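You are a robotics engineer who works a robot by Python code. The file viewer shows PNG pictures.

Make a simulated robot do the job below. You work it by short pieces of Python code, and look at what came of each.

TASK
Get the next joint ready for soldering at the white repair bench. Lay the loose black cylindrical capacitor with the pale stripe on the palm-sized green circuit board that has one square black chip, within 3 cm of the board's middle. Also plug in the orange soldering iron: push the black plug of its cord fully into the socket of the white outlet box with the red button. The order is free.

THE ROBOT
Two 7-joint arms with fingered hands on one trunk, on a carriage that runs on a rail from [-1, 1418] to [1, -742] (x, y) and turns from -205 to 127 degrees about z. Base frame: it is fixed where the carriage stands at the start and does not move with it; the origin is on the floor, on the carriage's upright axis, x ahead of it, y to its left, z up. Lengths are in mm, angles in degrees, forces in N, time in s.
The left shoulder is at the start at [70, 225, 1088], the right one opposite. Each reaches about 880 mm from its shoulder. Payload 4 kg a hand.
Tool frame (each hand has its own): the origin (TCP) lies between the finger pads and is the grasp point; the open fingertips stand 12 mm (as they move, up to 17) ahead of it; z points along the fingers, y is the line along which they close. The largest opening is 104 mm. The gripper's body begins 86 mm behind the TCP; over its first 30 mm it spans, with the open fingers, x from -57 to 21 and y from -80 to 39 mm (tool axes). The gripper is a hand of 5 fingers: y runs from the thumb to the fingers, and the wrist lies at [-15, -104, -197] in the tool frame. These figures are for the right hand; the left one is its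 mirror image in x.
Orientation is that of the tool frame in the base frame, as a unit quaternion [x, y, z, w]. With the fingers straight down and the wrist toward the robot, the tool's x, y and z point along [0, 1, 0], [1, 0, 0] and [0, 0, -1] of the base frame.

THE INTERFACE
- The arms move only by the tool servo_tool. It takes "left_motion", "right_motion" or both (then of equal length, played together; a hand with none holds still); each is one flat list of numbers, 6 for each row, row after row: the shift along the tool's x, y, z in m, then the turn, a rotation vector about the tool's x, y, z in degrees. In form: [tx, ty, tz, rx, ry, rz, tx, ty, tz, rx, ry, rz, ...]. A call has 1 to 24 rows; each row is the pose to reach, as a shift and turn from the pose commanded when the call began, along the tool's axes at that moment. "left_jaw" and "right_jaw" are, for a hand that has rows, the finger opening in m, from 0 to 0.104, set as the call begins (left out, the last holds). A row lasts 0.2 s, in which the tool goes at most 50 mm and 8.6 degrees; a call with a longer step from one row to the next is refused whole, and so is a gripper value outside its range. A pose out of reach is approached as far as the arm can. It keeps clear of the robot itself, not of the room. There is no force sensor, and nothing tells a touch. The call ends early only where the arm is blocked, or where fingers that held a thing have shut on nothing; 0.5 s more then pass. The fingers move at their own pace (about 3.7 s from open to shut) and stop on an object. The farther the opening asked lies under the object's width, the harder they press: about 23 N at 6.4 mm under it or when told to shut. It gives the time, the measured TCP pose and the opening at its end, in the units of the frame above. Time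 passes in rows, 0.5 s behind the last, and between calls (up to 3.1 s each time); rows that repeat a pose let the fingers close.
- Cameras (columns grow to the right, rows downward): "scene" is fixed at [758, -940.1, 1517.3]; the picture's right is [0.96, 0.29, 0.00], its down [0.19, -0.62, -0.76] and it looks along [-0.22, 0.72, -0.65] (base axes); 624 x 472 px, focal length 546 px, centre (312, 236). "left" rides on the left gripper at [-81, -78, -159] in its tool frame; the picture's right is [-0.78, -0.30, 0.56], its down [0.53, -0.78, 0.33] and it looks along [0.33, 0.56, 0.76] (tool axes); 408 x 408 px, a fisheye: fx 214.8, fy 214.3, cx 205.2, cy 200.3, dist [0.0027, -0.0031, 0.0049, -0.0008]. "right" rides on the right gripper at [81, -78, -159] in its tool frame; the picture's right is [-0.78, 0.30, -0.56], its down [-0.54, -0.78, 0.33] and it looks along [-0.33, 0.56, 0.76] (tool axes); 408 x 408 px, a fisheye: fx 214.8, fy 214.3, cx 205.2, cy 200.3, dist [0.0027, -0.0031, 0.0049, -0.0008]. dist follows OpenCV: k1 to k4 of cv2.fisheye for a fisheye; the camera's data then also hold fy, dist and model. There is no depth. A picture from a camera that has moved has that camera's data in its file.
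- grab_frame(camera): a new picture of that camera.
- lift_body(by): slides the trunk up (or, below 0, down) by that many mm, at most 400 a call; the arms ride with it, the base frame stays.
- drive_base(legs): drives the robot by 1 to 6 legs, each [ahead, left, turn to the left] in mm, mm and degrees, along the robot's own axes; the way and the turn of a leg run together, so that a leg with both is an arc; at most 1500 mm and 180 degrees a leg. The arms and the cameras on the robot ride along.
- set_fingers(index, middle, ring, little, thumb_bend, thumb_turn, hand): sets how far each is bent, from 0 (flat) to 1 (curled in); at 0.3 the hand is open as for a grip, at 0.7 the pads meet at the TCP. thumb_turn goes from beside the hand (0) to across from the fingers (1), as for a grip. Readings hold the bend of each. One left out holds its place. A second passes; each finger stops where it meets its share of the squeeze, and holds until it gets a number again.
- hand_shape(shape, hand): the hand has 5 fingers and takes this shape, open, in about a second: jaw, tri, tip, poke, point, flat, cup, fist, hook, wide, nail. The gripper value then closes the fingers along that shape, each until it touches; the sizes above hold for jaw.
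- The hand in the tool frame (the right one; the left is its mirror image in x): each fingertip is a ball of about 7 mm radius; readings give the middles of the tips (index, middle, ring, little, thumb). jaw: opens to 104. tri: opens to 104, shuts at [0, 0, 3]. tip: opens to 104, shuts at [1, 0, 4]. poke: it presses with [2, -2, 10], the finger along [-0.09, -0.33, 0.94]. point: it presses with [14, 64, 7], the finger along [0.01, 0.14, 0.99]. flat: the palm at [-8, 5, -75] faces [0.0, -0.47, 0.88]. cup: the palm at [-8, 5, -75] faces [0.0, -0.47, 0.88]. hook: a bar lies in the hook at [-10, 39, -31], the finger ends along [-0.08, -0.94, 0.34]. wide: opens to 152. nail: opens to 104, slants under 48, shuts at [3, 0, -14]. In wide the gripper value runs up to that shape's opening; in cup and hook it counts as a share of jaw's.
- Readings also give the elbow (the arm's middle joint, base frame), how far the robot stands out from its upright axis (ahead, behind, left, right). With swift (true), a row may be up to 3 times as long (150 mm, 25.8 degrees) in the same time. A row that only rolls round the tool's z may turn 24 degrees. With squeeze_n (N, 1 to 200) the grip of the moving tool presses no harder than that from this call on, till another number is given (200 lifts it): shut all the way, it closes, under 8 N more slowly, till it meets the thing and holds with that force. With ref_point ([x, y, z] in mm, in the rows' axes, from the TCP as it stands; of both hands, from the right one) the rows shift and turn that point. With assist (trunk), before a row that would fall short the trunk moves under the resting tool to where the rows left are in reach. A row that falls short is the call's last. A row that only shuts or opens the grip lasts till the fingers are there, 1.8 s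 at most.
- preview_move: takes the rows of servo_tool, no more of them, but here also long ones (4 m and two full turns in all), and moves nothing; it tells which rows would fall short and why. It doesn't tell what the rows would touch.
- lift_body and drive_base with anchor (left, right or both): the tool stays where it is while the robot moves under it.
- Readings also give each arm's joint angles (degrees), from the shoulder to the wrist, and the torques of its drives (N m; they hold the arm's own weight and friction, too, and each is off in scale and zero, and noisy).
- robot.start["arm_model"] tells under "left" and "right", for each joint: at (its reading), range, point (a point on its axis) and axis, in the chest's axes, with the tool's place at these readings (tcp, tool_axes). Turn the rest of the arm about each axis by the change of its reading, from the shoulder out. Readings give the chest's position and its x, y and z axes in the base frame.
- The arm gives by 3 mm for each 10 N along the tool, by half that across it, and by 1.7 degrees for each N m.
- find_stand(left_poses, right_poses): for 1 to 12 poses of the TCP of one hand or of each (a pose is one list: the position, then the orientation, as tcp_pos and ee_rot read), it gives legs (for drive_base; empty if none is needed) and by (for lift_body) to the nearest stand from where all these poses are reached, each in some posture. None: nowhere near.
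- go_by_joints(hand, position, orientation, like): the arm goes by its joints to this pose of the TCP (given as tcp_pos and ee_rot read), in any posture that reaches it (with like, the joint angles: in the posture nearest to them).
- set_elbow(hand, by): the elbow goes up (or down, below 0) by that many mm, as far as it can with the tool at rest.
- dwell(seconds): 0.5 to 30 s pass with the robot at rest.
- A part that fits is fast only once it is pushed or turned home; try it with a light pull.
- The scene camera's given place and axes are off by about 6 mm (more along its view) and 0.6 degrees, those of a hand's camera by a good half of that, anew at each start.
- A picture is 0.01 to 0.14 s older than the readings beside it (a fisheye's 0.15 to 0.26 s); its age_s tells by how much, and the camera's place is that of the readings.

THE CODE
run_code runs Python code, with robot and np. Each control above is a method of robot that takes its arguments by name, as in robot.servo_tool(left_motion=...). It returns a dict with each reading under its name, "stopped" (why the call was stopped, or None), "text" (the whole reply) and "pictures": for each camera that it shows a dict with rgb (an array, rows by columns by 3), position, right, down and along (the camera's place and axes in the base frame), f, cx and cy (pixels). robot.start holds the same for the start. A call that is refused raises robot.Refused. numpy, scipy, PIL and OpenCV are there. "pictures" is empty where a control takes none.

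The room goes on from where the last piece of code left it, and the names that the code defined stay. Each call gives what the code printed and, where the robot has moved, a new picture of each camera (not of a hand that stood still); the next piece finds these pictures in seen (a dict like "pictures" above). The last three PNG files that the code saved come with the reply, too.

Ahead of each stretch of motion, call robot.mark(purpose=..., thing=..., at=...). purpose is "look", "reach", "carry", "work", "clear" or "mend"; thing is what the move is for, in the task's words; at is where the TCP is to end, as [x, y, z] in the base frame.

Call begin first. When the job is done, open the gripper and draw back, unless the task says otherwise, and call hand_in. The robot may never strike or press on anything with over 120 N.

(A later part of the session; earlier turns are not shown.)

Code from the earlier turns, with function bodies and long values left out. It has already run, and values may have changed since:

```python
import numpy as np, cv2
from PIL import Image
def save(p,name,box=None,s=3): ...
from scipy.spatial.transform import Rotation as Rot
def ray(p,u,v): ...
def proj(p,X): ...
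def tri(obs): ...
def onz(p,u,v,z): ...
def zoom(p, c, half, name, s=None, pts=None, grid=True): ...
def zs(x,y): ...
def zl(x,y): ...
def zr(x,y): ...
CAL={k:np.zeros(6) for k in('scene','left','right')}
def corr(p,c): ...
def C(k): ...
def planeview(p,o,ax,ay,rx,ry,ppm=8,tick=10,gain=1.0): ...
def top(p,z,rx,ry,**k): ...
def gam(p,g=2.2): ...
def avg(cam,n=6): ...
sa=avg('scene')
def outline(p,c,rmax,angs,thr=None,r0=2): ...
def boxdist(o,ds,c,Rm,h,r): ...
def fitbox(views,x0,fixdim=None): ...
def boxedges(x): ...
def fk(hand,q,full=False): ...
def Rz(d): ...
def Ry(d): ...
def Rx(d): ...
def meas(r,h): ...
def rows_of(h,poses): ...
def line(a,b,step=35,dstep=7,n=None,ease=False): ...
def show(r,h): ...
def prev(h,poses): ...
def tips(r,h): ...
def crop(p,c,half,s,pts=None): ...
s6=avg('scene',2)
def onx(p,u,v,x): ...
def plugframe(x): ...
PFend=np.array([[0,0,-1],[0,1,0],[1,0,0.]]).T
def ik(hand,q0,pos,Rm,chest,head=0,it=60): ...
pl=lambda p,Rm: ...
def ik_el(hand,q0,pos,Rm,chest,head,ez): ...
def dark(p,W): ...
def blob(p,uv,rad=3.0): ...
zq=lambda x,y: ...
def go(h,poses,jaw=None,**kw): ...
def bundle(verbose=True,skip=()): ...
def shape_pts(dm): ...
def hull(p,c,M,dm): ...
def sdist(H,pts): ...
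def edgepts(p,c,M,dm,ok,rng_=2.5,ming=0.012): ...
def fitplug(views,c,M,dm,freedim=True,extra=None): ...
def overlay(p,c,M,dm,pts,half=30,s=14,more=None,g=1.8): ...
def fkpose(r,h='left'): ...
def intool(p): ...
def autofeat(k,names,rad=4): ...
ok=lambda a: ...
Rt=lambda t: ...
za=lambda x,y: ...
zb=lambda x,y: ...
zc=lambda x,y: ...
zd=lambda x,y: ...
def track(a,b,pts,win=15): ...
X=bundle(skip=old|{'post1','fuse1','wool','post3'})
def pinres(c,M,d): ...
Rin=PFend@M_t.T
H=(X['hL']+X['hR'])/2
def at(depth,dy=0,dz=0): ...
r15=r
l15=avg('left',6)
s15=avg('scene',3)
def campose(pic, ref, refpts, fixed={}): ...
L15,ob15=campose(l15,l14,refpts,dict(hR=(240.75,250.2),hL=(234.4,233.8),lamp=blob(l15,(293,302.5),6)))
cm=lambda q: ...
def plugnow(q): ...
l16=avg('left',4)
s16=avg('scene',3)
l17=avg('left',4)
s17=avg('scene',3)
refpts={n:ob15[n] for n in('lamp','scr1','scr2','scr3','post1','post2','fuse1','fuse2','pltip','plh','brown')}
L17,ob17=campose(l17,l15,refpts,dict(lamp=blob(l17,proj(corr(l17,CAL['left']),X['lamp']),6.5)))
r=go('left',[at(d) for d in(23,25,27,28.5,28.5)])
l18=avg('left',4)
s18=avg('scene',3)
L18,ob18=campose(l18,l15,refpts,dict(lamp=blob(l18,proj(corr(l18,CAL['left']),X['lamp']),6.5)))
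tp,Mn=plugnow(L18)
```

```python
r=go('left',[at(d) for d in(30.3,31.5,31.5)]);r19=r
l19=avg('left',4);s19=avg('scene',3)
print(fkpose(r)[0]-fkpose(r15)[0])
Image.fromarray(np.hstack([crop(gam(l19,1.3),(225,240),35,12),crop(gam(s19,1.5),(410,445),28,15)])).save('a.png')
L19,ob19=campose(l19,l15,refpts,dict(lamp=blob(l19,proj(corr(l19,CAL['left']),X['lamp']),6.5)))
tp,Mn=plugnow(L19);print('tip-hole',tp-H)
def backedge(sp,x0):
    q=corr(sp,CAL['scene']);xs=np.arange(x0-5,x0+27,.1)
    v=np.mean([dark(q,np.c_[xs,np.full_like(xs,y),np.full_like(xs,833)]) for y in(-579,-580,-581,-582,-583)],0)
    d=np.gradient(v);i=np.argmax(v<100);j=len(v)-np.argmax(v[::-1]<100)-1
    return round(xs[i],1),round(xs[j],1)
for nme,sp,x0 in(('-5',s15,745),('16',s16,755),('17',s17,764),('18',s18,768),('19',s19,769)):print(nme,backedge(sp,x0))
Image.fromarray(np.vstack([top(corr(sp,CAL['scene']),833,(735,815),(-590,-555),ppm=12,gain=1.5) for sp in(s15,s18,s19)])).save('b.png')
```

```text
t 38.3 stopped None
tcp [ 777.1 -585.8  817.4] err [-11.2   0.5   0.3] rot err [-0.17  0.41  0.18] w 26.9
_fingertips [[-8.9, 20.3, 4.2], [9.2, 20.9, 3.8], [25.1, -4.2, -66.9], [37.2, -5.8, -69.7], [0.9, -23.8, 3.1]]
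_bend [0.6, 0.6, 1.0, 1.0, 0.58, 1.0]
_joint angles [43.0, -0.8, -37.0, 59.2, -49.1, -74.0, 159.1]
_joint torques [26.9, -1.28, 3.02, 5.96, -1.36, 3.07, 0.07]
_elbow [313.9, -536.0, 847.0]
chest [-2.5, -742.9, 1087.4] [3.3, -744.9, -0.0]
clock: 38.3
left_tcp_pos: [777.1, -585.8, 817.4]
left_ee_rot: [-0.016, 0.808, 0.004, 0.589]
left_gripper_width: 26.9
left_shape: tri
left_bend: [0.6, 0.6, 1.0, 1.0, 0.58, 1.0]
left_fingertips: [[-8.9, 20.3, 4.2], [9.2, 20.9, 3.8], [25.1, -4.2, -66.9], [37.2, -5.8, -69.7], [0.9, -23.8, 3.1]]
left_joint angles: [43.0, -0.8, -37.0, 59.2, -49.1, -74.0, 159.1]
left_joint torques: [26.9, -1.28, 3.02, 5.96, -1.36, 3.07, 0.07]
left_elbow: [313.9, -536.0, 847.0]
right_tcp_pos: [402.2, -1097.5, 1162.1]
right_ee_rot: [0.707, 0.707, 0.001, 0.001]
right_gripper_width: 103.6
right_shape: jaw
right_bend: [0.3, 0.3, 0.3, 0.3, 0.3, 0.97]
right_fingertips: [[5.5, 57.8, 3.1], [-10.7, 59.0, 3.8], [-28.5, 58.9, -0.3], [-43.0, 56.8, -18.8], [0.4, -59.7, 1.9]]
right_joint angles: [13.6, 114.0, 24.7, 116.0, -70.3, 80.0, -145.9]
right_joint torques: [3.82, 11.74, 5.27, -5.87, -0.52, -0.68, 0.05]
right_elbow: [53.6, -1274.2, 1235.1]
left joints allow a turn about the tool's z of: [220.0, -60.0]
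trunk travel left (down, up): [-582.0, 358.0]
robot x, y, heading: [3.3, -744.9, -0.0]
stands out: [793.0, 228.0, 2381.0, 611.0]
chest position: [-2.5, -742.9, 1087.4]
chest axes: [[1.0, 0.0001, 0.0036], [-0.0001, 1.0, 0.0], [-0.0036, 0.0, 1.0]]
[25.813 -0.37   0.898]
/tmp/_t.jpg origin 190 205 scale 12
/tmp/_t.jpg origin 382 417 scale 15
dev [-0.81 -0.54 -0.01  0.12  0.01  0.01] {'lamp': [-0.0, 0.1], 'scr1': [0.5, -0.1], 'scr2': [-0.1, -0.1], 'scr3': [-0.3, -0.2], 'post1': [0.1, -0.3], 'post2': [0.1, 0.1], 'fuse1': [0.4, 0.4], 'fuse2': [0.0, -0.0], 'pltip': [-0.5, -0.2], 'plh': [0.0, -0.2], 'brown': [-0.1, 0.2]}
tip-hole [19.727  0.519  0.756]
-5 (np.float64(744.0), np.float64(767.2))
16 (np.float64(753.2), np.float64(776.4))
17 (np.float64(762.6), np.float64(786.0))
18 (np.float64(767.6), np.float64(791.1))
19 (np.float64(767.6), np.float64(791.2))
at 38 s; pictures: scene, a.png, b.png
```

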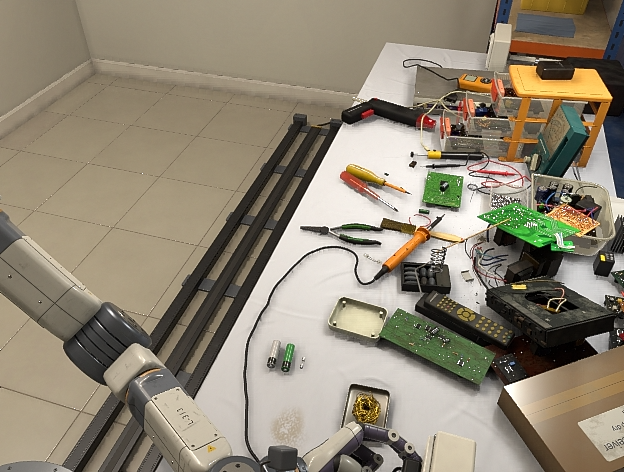

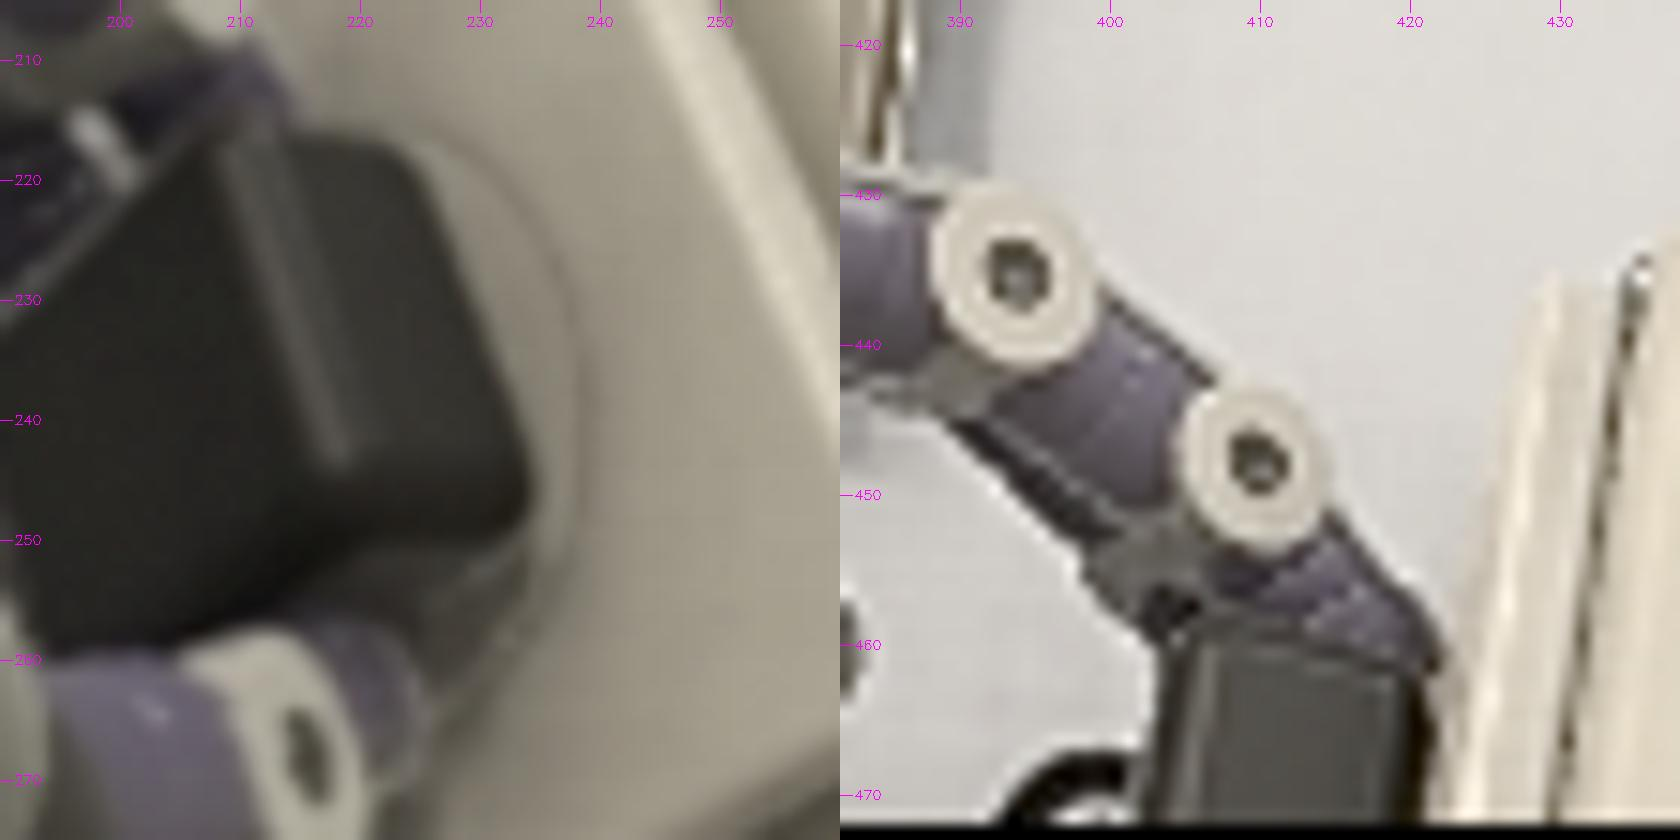

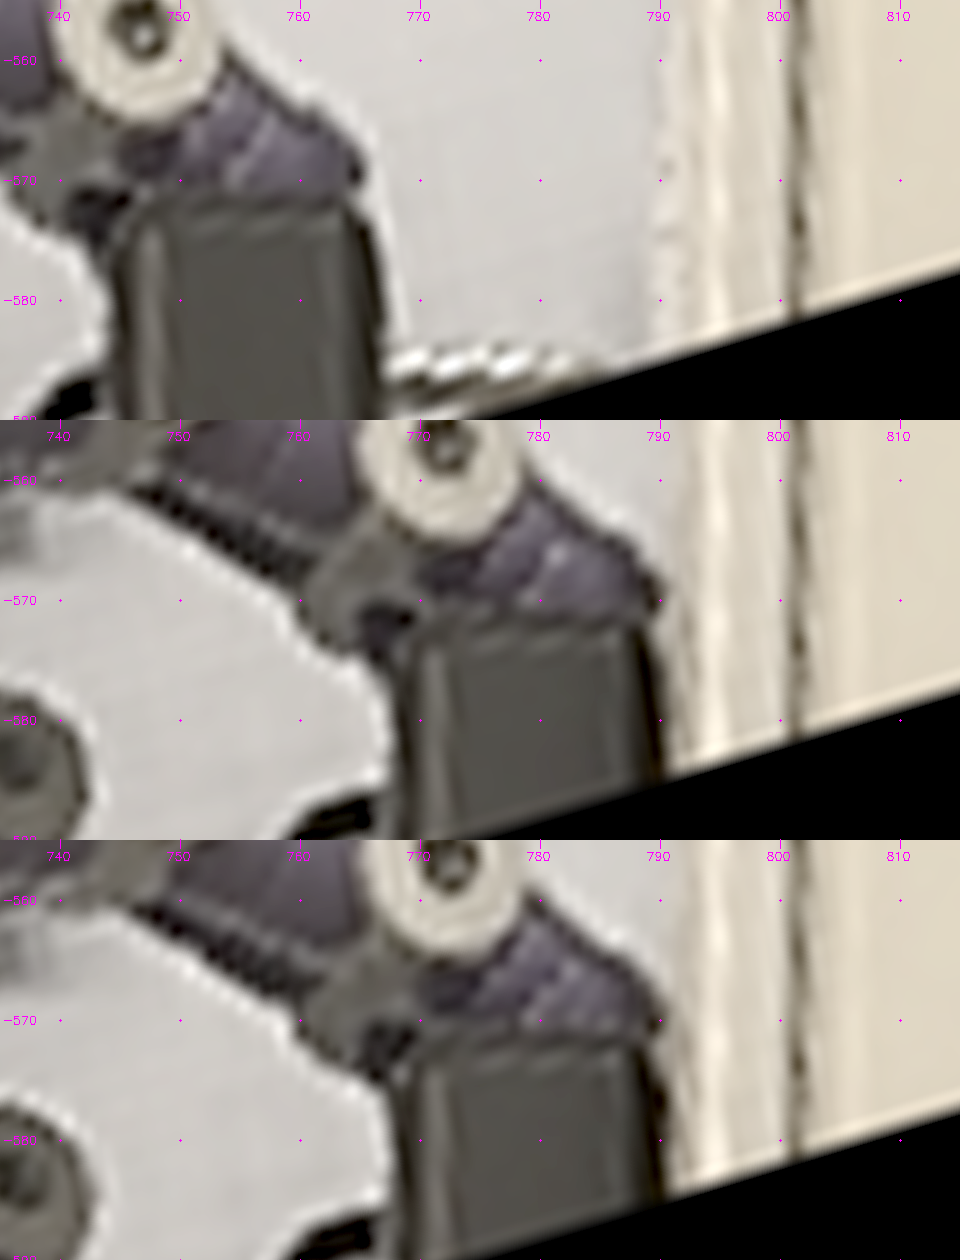

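```python
robot.mark(purpose='work',thing='black plug in the socket (light pull to check)',at=[float(v) for v in at(17.3)[0]])
r=go('left',[at(d) for d in(26,21,18.5,17.3,17.3)]);r20=r
s20=avg('scene',3);l20=avg('left',3);print(backedge(s20,769),fkpose(r)[0]-fkpose(r15)[0])
Image.fromarray(np.vstack([top(corr(sp,CAL['scene']),833,(735,815),(-590,-555),ppm=12,gain=1.5) for sp in(s19,s20)])).save('b.png')
```

```text
t 39.9 stopped None
tcp [ 774.9 -587.   816.3] err [ 0.8 -0.7 -0.8] rot err [ 0.04  0.16 -0.1 ] w 26.6
_fingertips [[-8.9, 20.3, 4.2], [9.2, 20.9, 3.8], [25.1, -4.2, -66.9], [37.2, -5.8, -69.7], [-0.2, -23.4, 3.0]]
_bend [0.6, 0.6, 1.0, 1.0, 0.57, 1.0]
_joint angles [42.0, -0.3, -37.0, 61.3, -49.4, -74.2, 158.4]
_joint torques [17.09, -1.67, 2.49, 5.66, -0.81, -0.25, -0.01]
_elbow [309.3, -530.3, 843.6]
chest [0.9, -741.4, 1087.1] [3.3, -744.9, -0.0]
(np.float64(767.4), np.float64(791.1)) [23.592  0.334 -0.402]
at 40 s; pictures: scene, right, b.png
```

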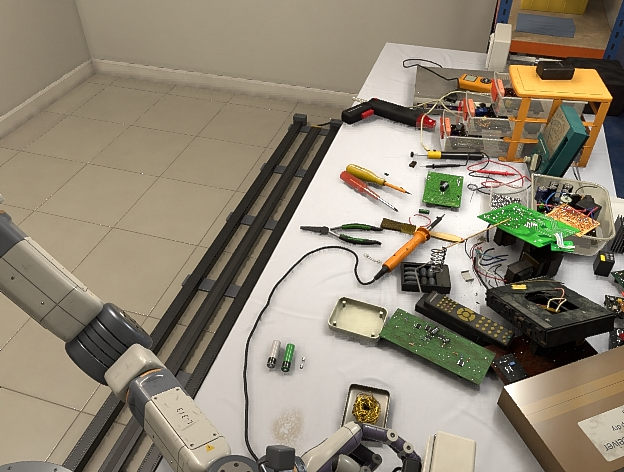

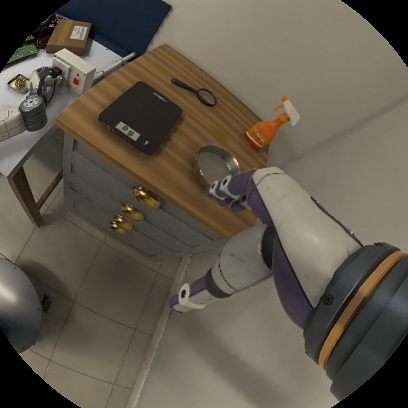

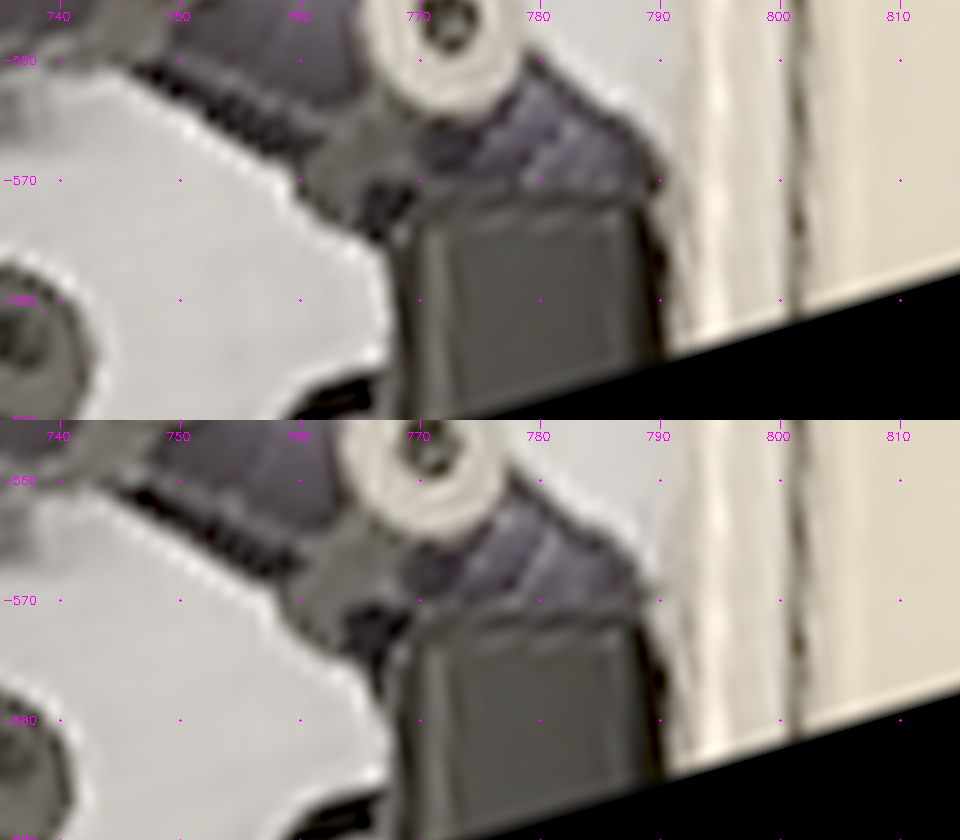

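```python
P1=at(18.3)[0]
pp=[(P1+d,Rin) for d in([-4,0,1],[-14,0,6],[-30,1,17],[-50,5,36],[-68,12,60],[-80,19,82],[-86,23,95])]
robot.mark(purpose='clear',thing='black plug in the socket',at=[float(v) for v in pp[-1][0]])
txt=robot.preview_move(left_motion=rows_of('left',pp))['text'];print(txt)
r=go('left',[at(18.3)]*3,jaw=56)
if r['left_gripper_width']>44 and 'every row' in txt:
    r=go('left',pp)
    r=robot.dwell(seconds=0.5);LAST=r
s21=avg('scene',3);l21=avg('left',4);print(backedge(s21,769))
Image.fromarray(np.vstack([top(corr(sp,CAL['scene']),833,(735,815),(-590,-555),ppm=12,gain=1.5) for sp in(s19,s21)])).save('b.png')
save(l21,'a.png')
Image.fromarray(np.hstack([sa['rgb'][40:,190:],s21['rgb'][40:,190:]])).resize((434*4,432*2),Image.LANCZOS).save('c.png')
```

```text
every row is in reach
left fingertips at the last pose, as now bent (base frame): [[695.0, -543.0, 919.0], [690.0, -542.0, 902.0], [619.0, -569.0, 908.0], [612.0, -570.0, 898.0], [693.0, -587.0, 911.0]]
t 40.9 stopped None
tcp [ 774.8 -585.9  817.2] err [-0.3  0.4  0.1] rot err [ 0.13  0.16 -0.03] w 55.8
_fingertips [[-9.3, 35.4, 3.9], [9.4, 36.6, 4.2], [25.2, -6.6, -59.0], [38.0, -8.1, -64.2], [0.1, -38.3, 3.9]]
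_bend [0.48, 0.48, 0.97, 0.98, 0.49, 1.0]
_joint angles [42.0, -0.2, -36.9, 61.4, -49.5, -74.4, 158.3]
_joint torques [18.23, -2.63, 1.81, 5.32, -0.77, 0.22, 0.11]
_elbow [309.3, -530.3, 843.6]
chest [0.5, -741.4, 1087.1] [3.3, -744.9, -0.0]
t 43.0 stopped None
tcp [ 688.3 -562.9  913.8] err [-0.8  0.4  1.7] rot err [ 0.19  0.25 -0.12] w 56.6
_fingertips [[-9.3, 35.4, 3.9], [9.4, 36.6, 4.2], [25.6, -6.5, -55.4], [36.3, -8.8, -62.6], [0.3, -36.0, 3.3]]
_bend [0.48, 0.48, 0.95, 0.96, 0.48, 1.0]
_joint angles [34.5, 6.4, -34.4, 95.7, -46.0, -89.2, 138.6]
_joint torques [15.38, -1.62, 1.92, 5.15, -0.75, 0.58, 0.08]
_elbow [274.2, -491.0, 817.0]
chest [0.6, -741.4, 1087.3] [3.3, -744.9, -0.0]
(np.float64(767.7), np.float64(791.0))
at 43 s; pictures: scene, left, b.png, a.png, c.png
```

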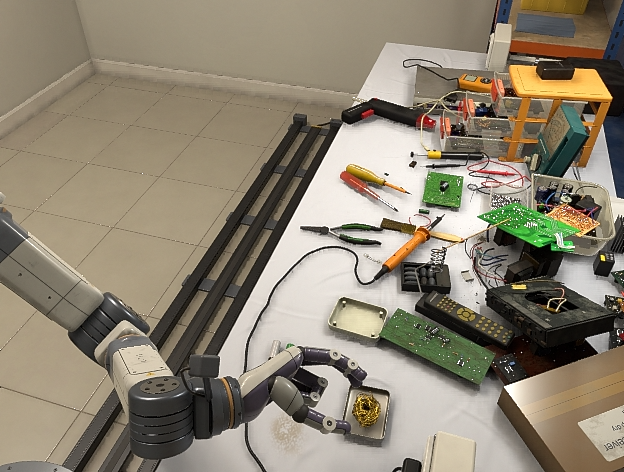

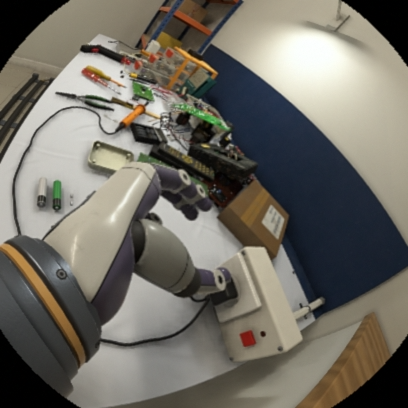

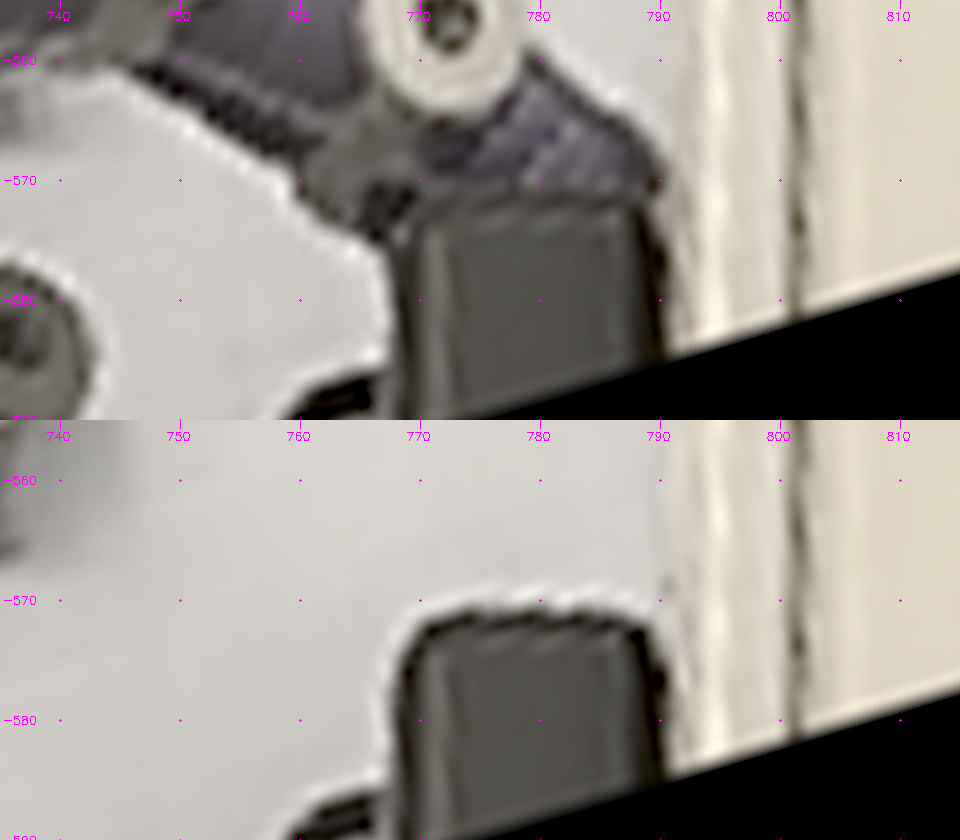

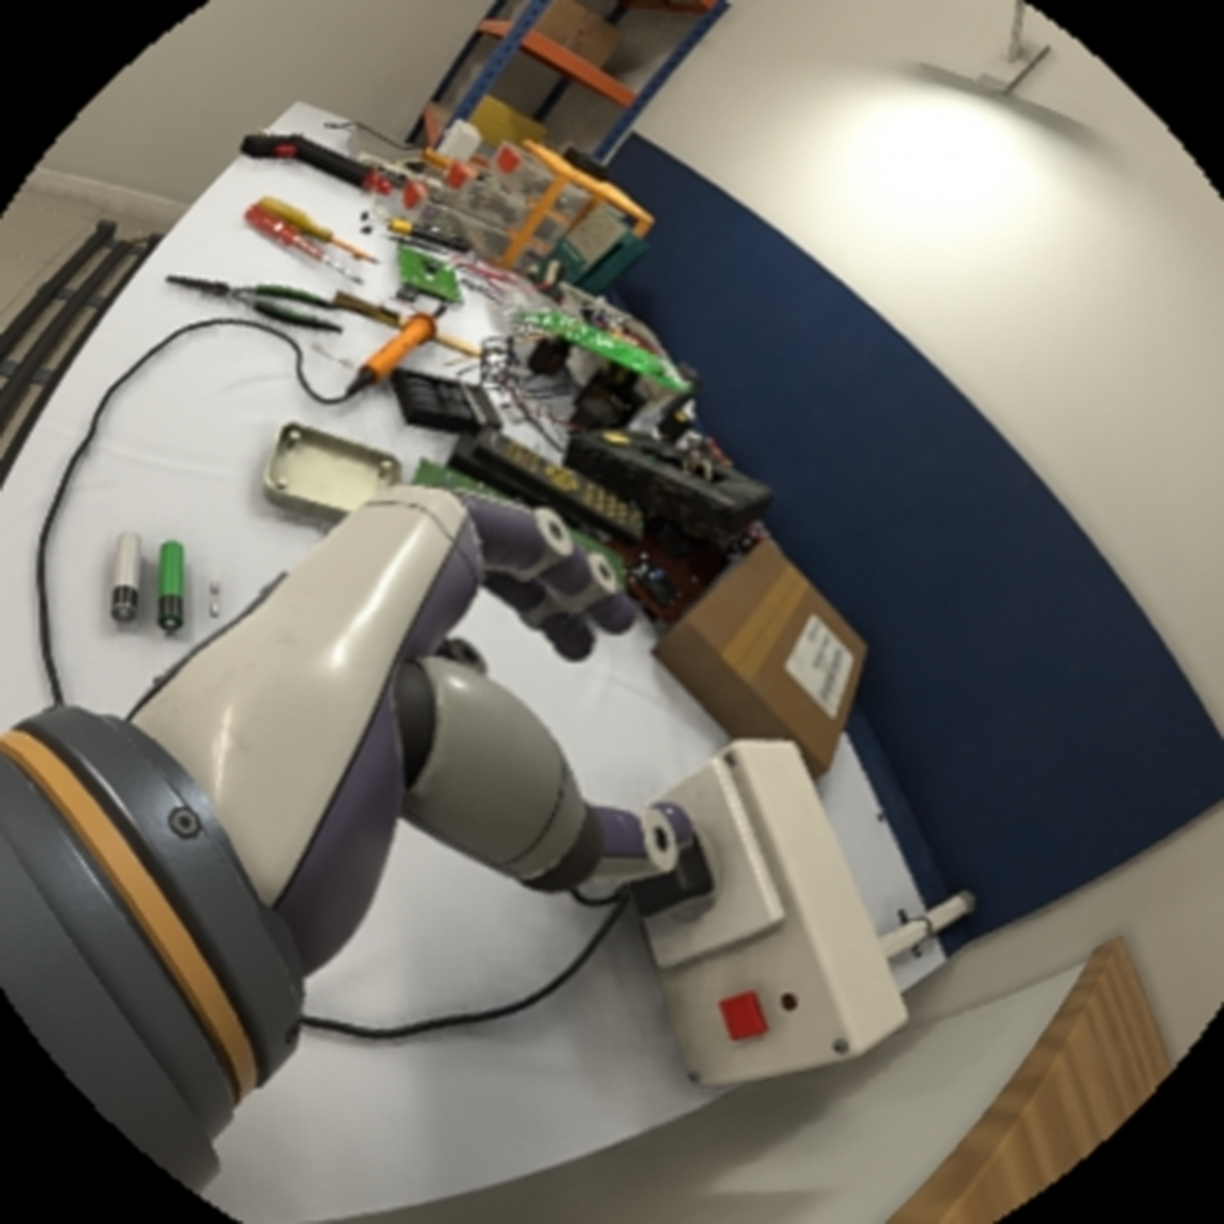

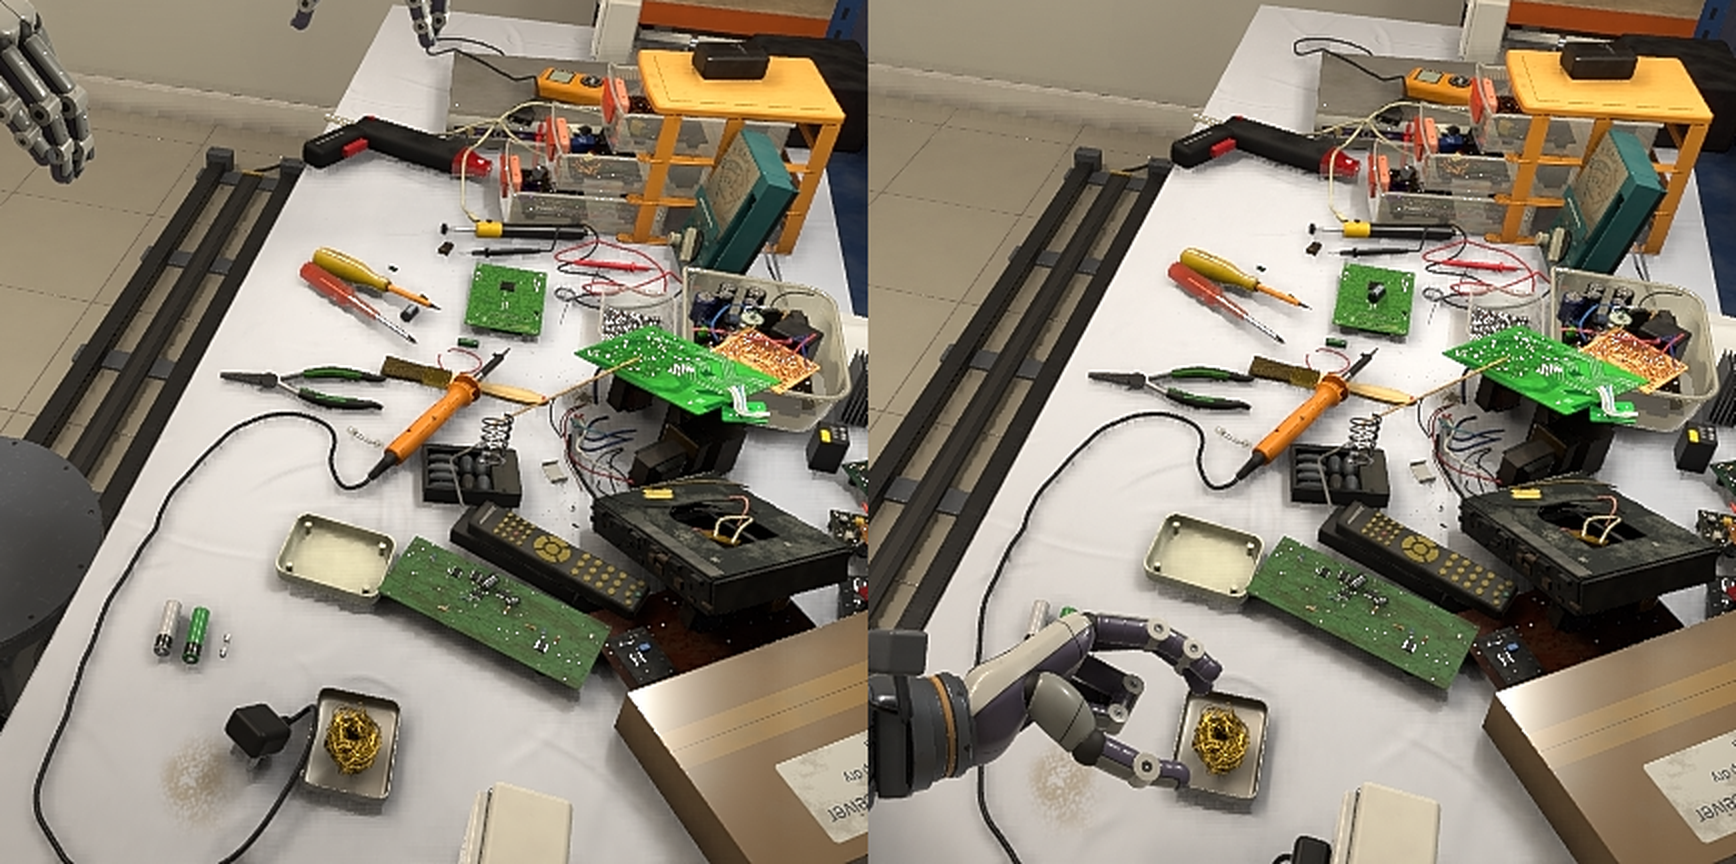

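```python
q=track(s6,s21,[(444.3,186.8)],9)[0];cap=onz(C('s0'),*q,777);mid=np.mean([X[k] for k in('b1','b2','b3','b4')],0)
print('capacitor',cap,'board middle',mid.round(1),'distance',np.linalg.norm((cap-mid)[:2]).round(1))
for n,pt in dict(tin=(385,436),tin2=(388,392),ysd=(384,183),iron=(394,255),board=(423,201)).items():print(n,(track(sa,s21,[pt],9)[0]-pt).round(2))
Image.fromarray(np.vstack([np.hstack([crop(p,(366,412),40,7) for p in(sa,s21)]),np.hstack([crop(p,(420,190),56,5) for p in(sa,s21)])])).save('a.png')
```

```text
capacitor [744.6 126.6 777. ] board middle [743.4 129.5 769.6] distance 3.2
tin [-0.07 -0.15]
tin2 [-0.23 -0.09]
ysd [ 0.39 -0.18]
iron [0.04 0.04]
board [0.25 0.11]
/tmp/_t.jpg origin 326 372 scale 7
/tmp/_t.jpg origin 326 372 scale 7
/tmp/_t.jpg origin 364 134 scale 5
/tmp/_t.jpg origin 364 134 scale 5
at 43 s; pictures: a.png
```

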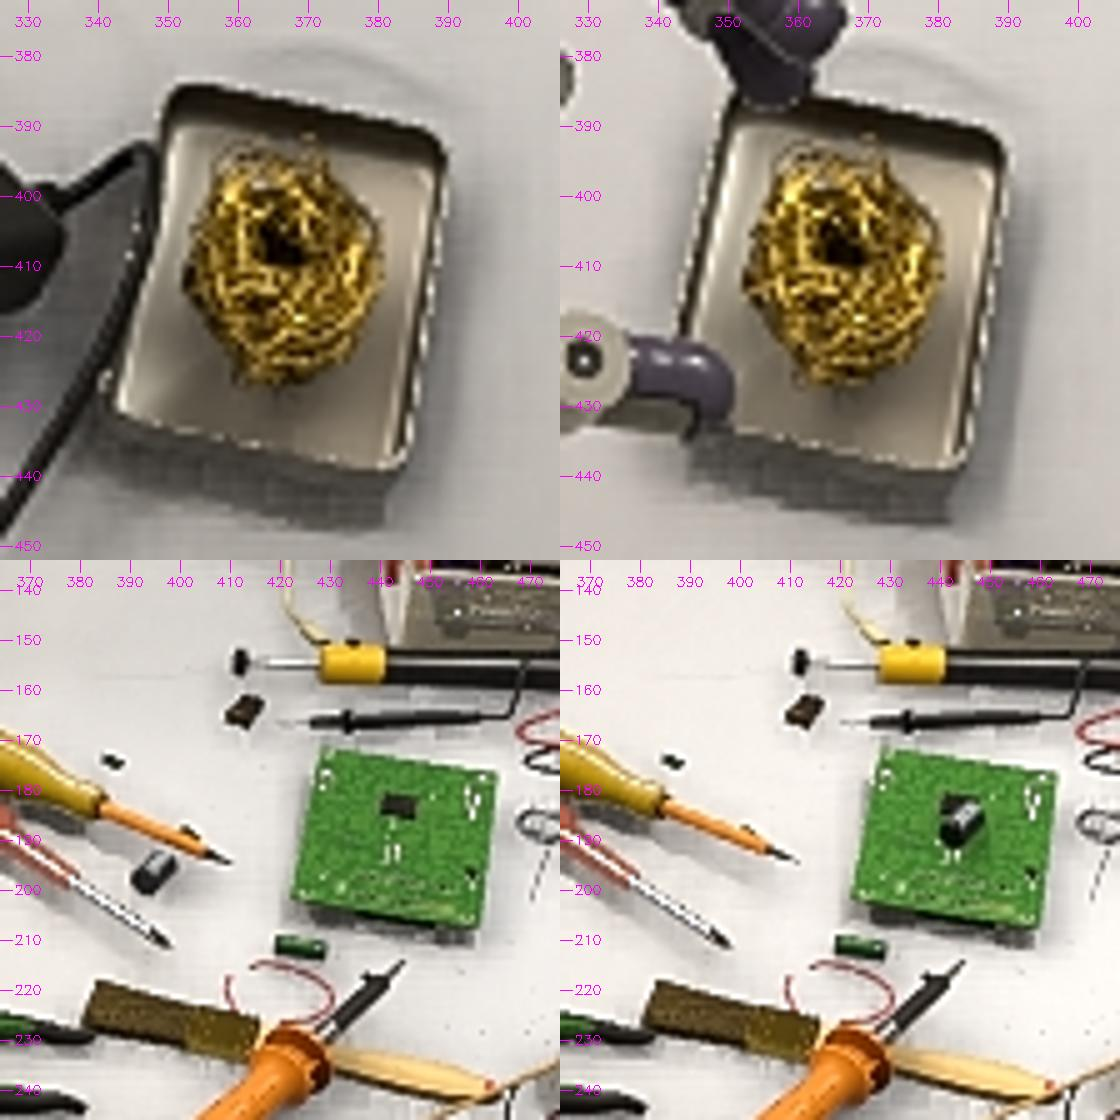

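Request:
hand_in()

```text
Handed in.
```

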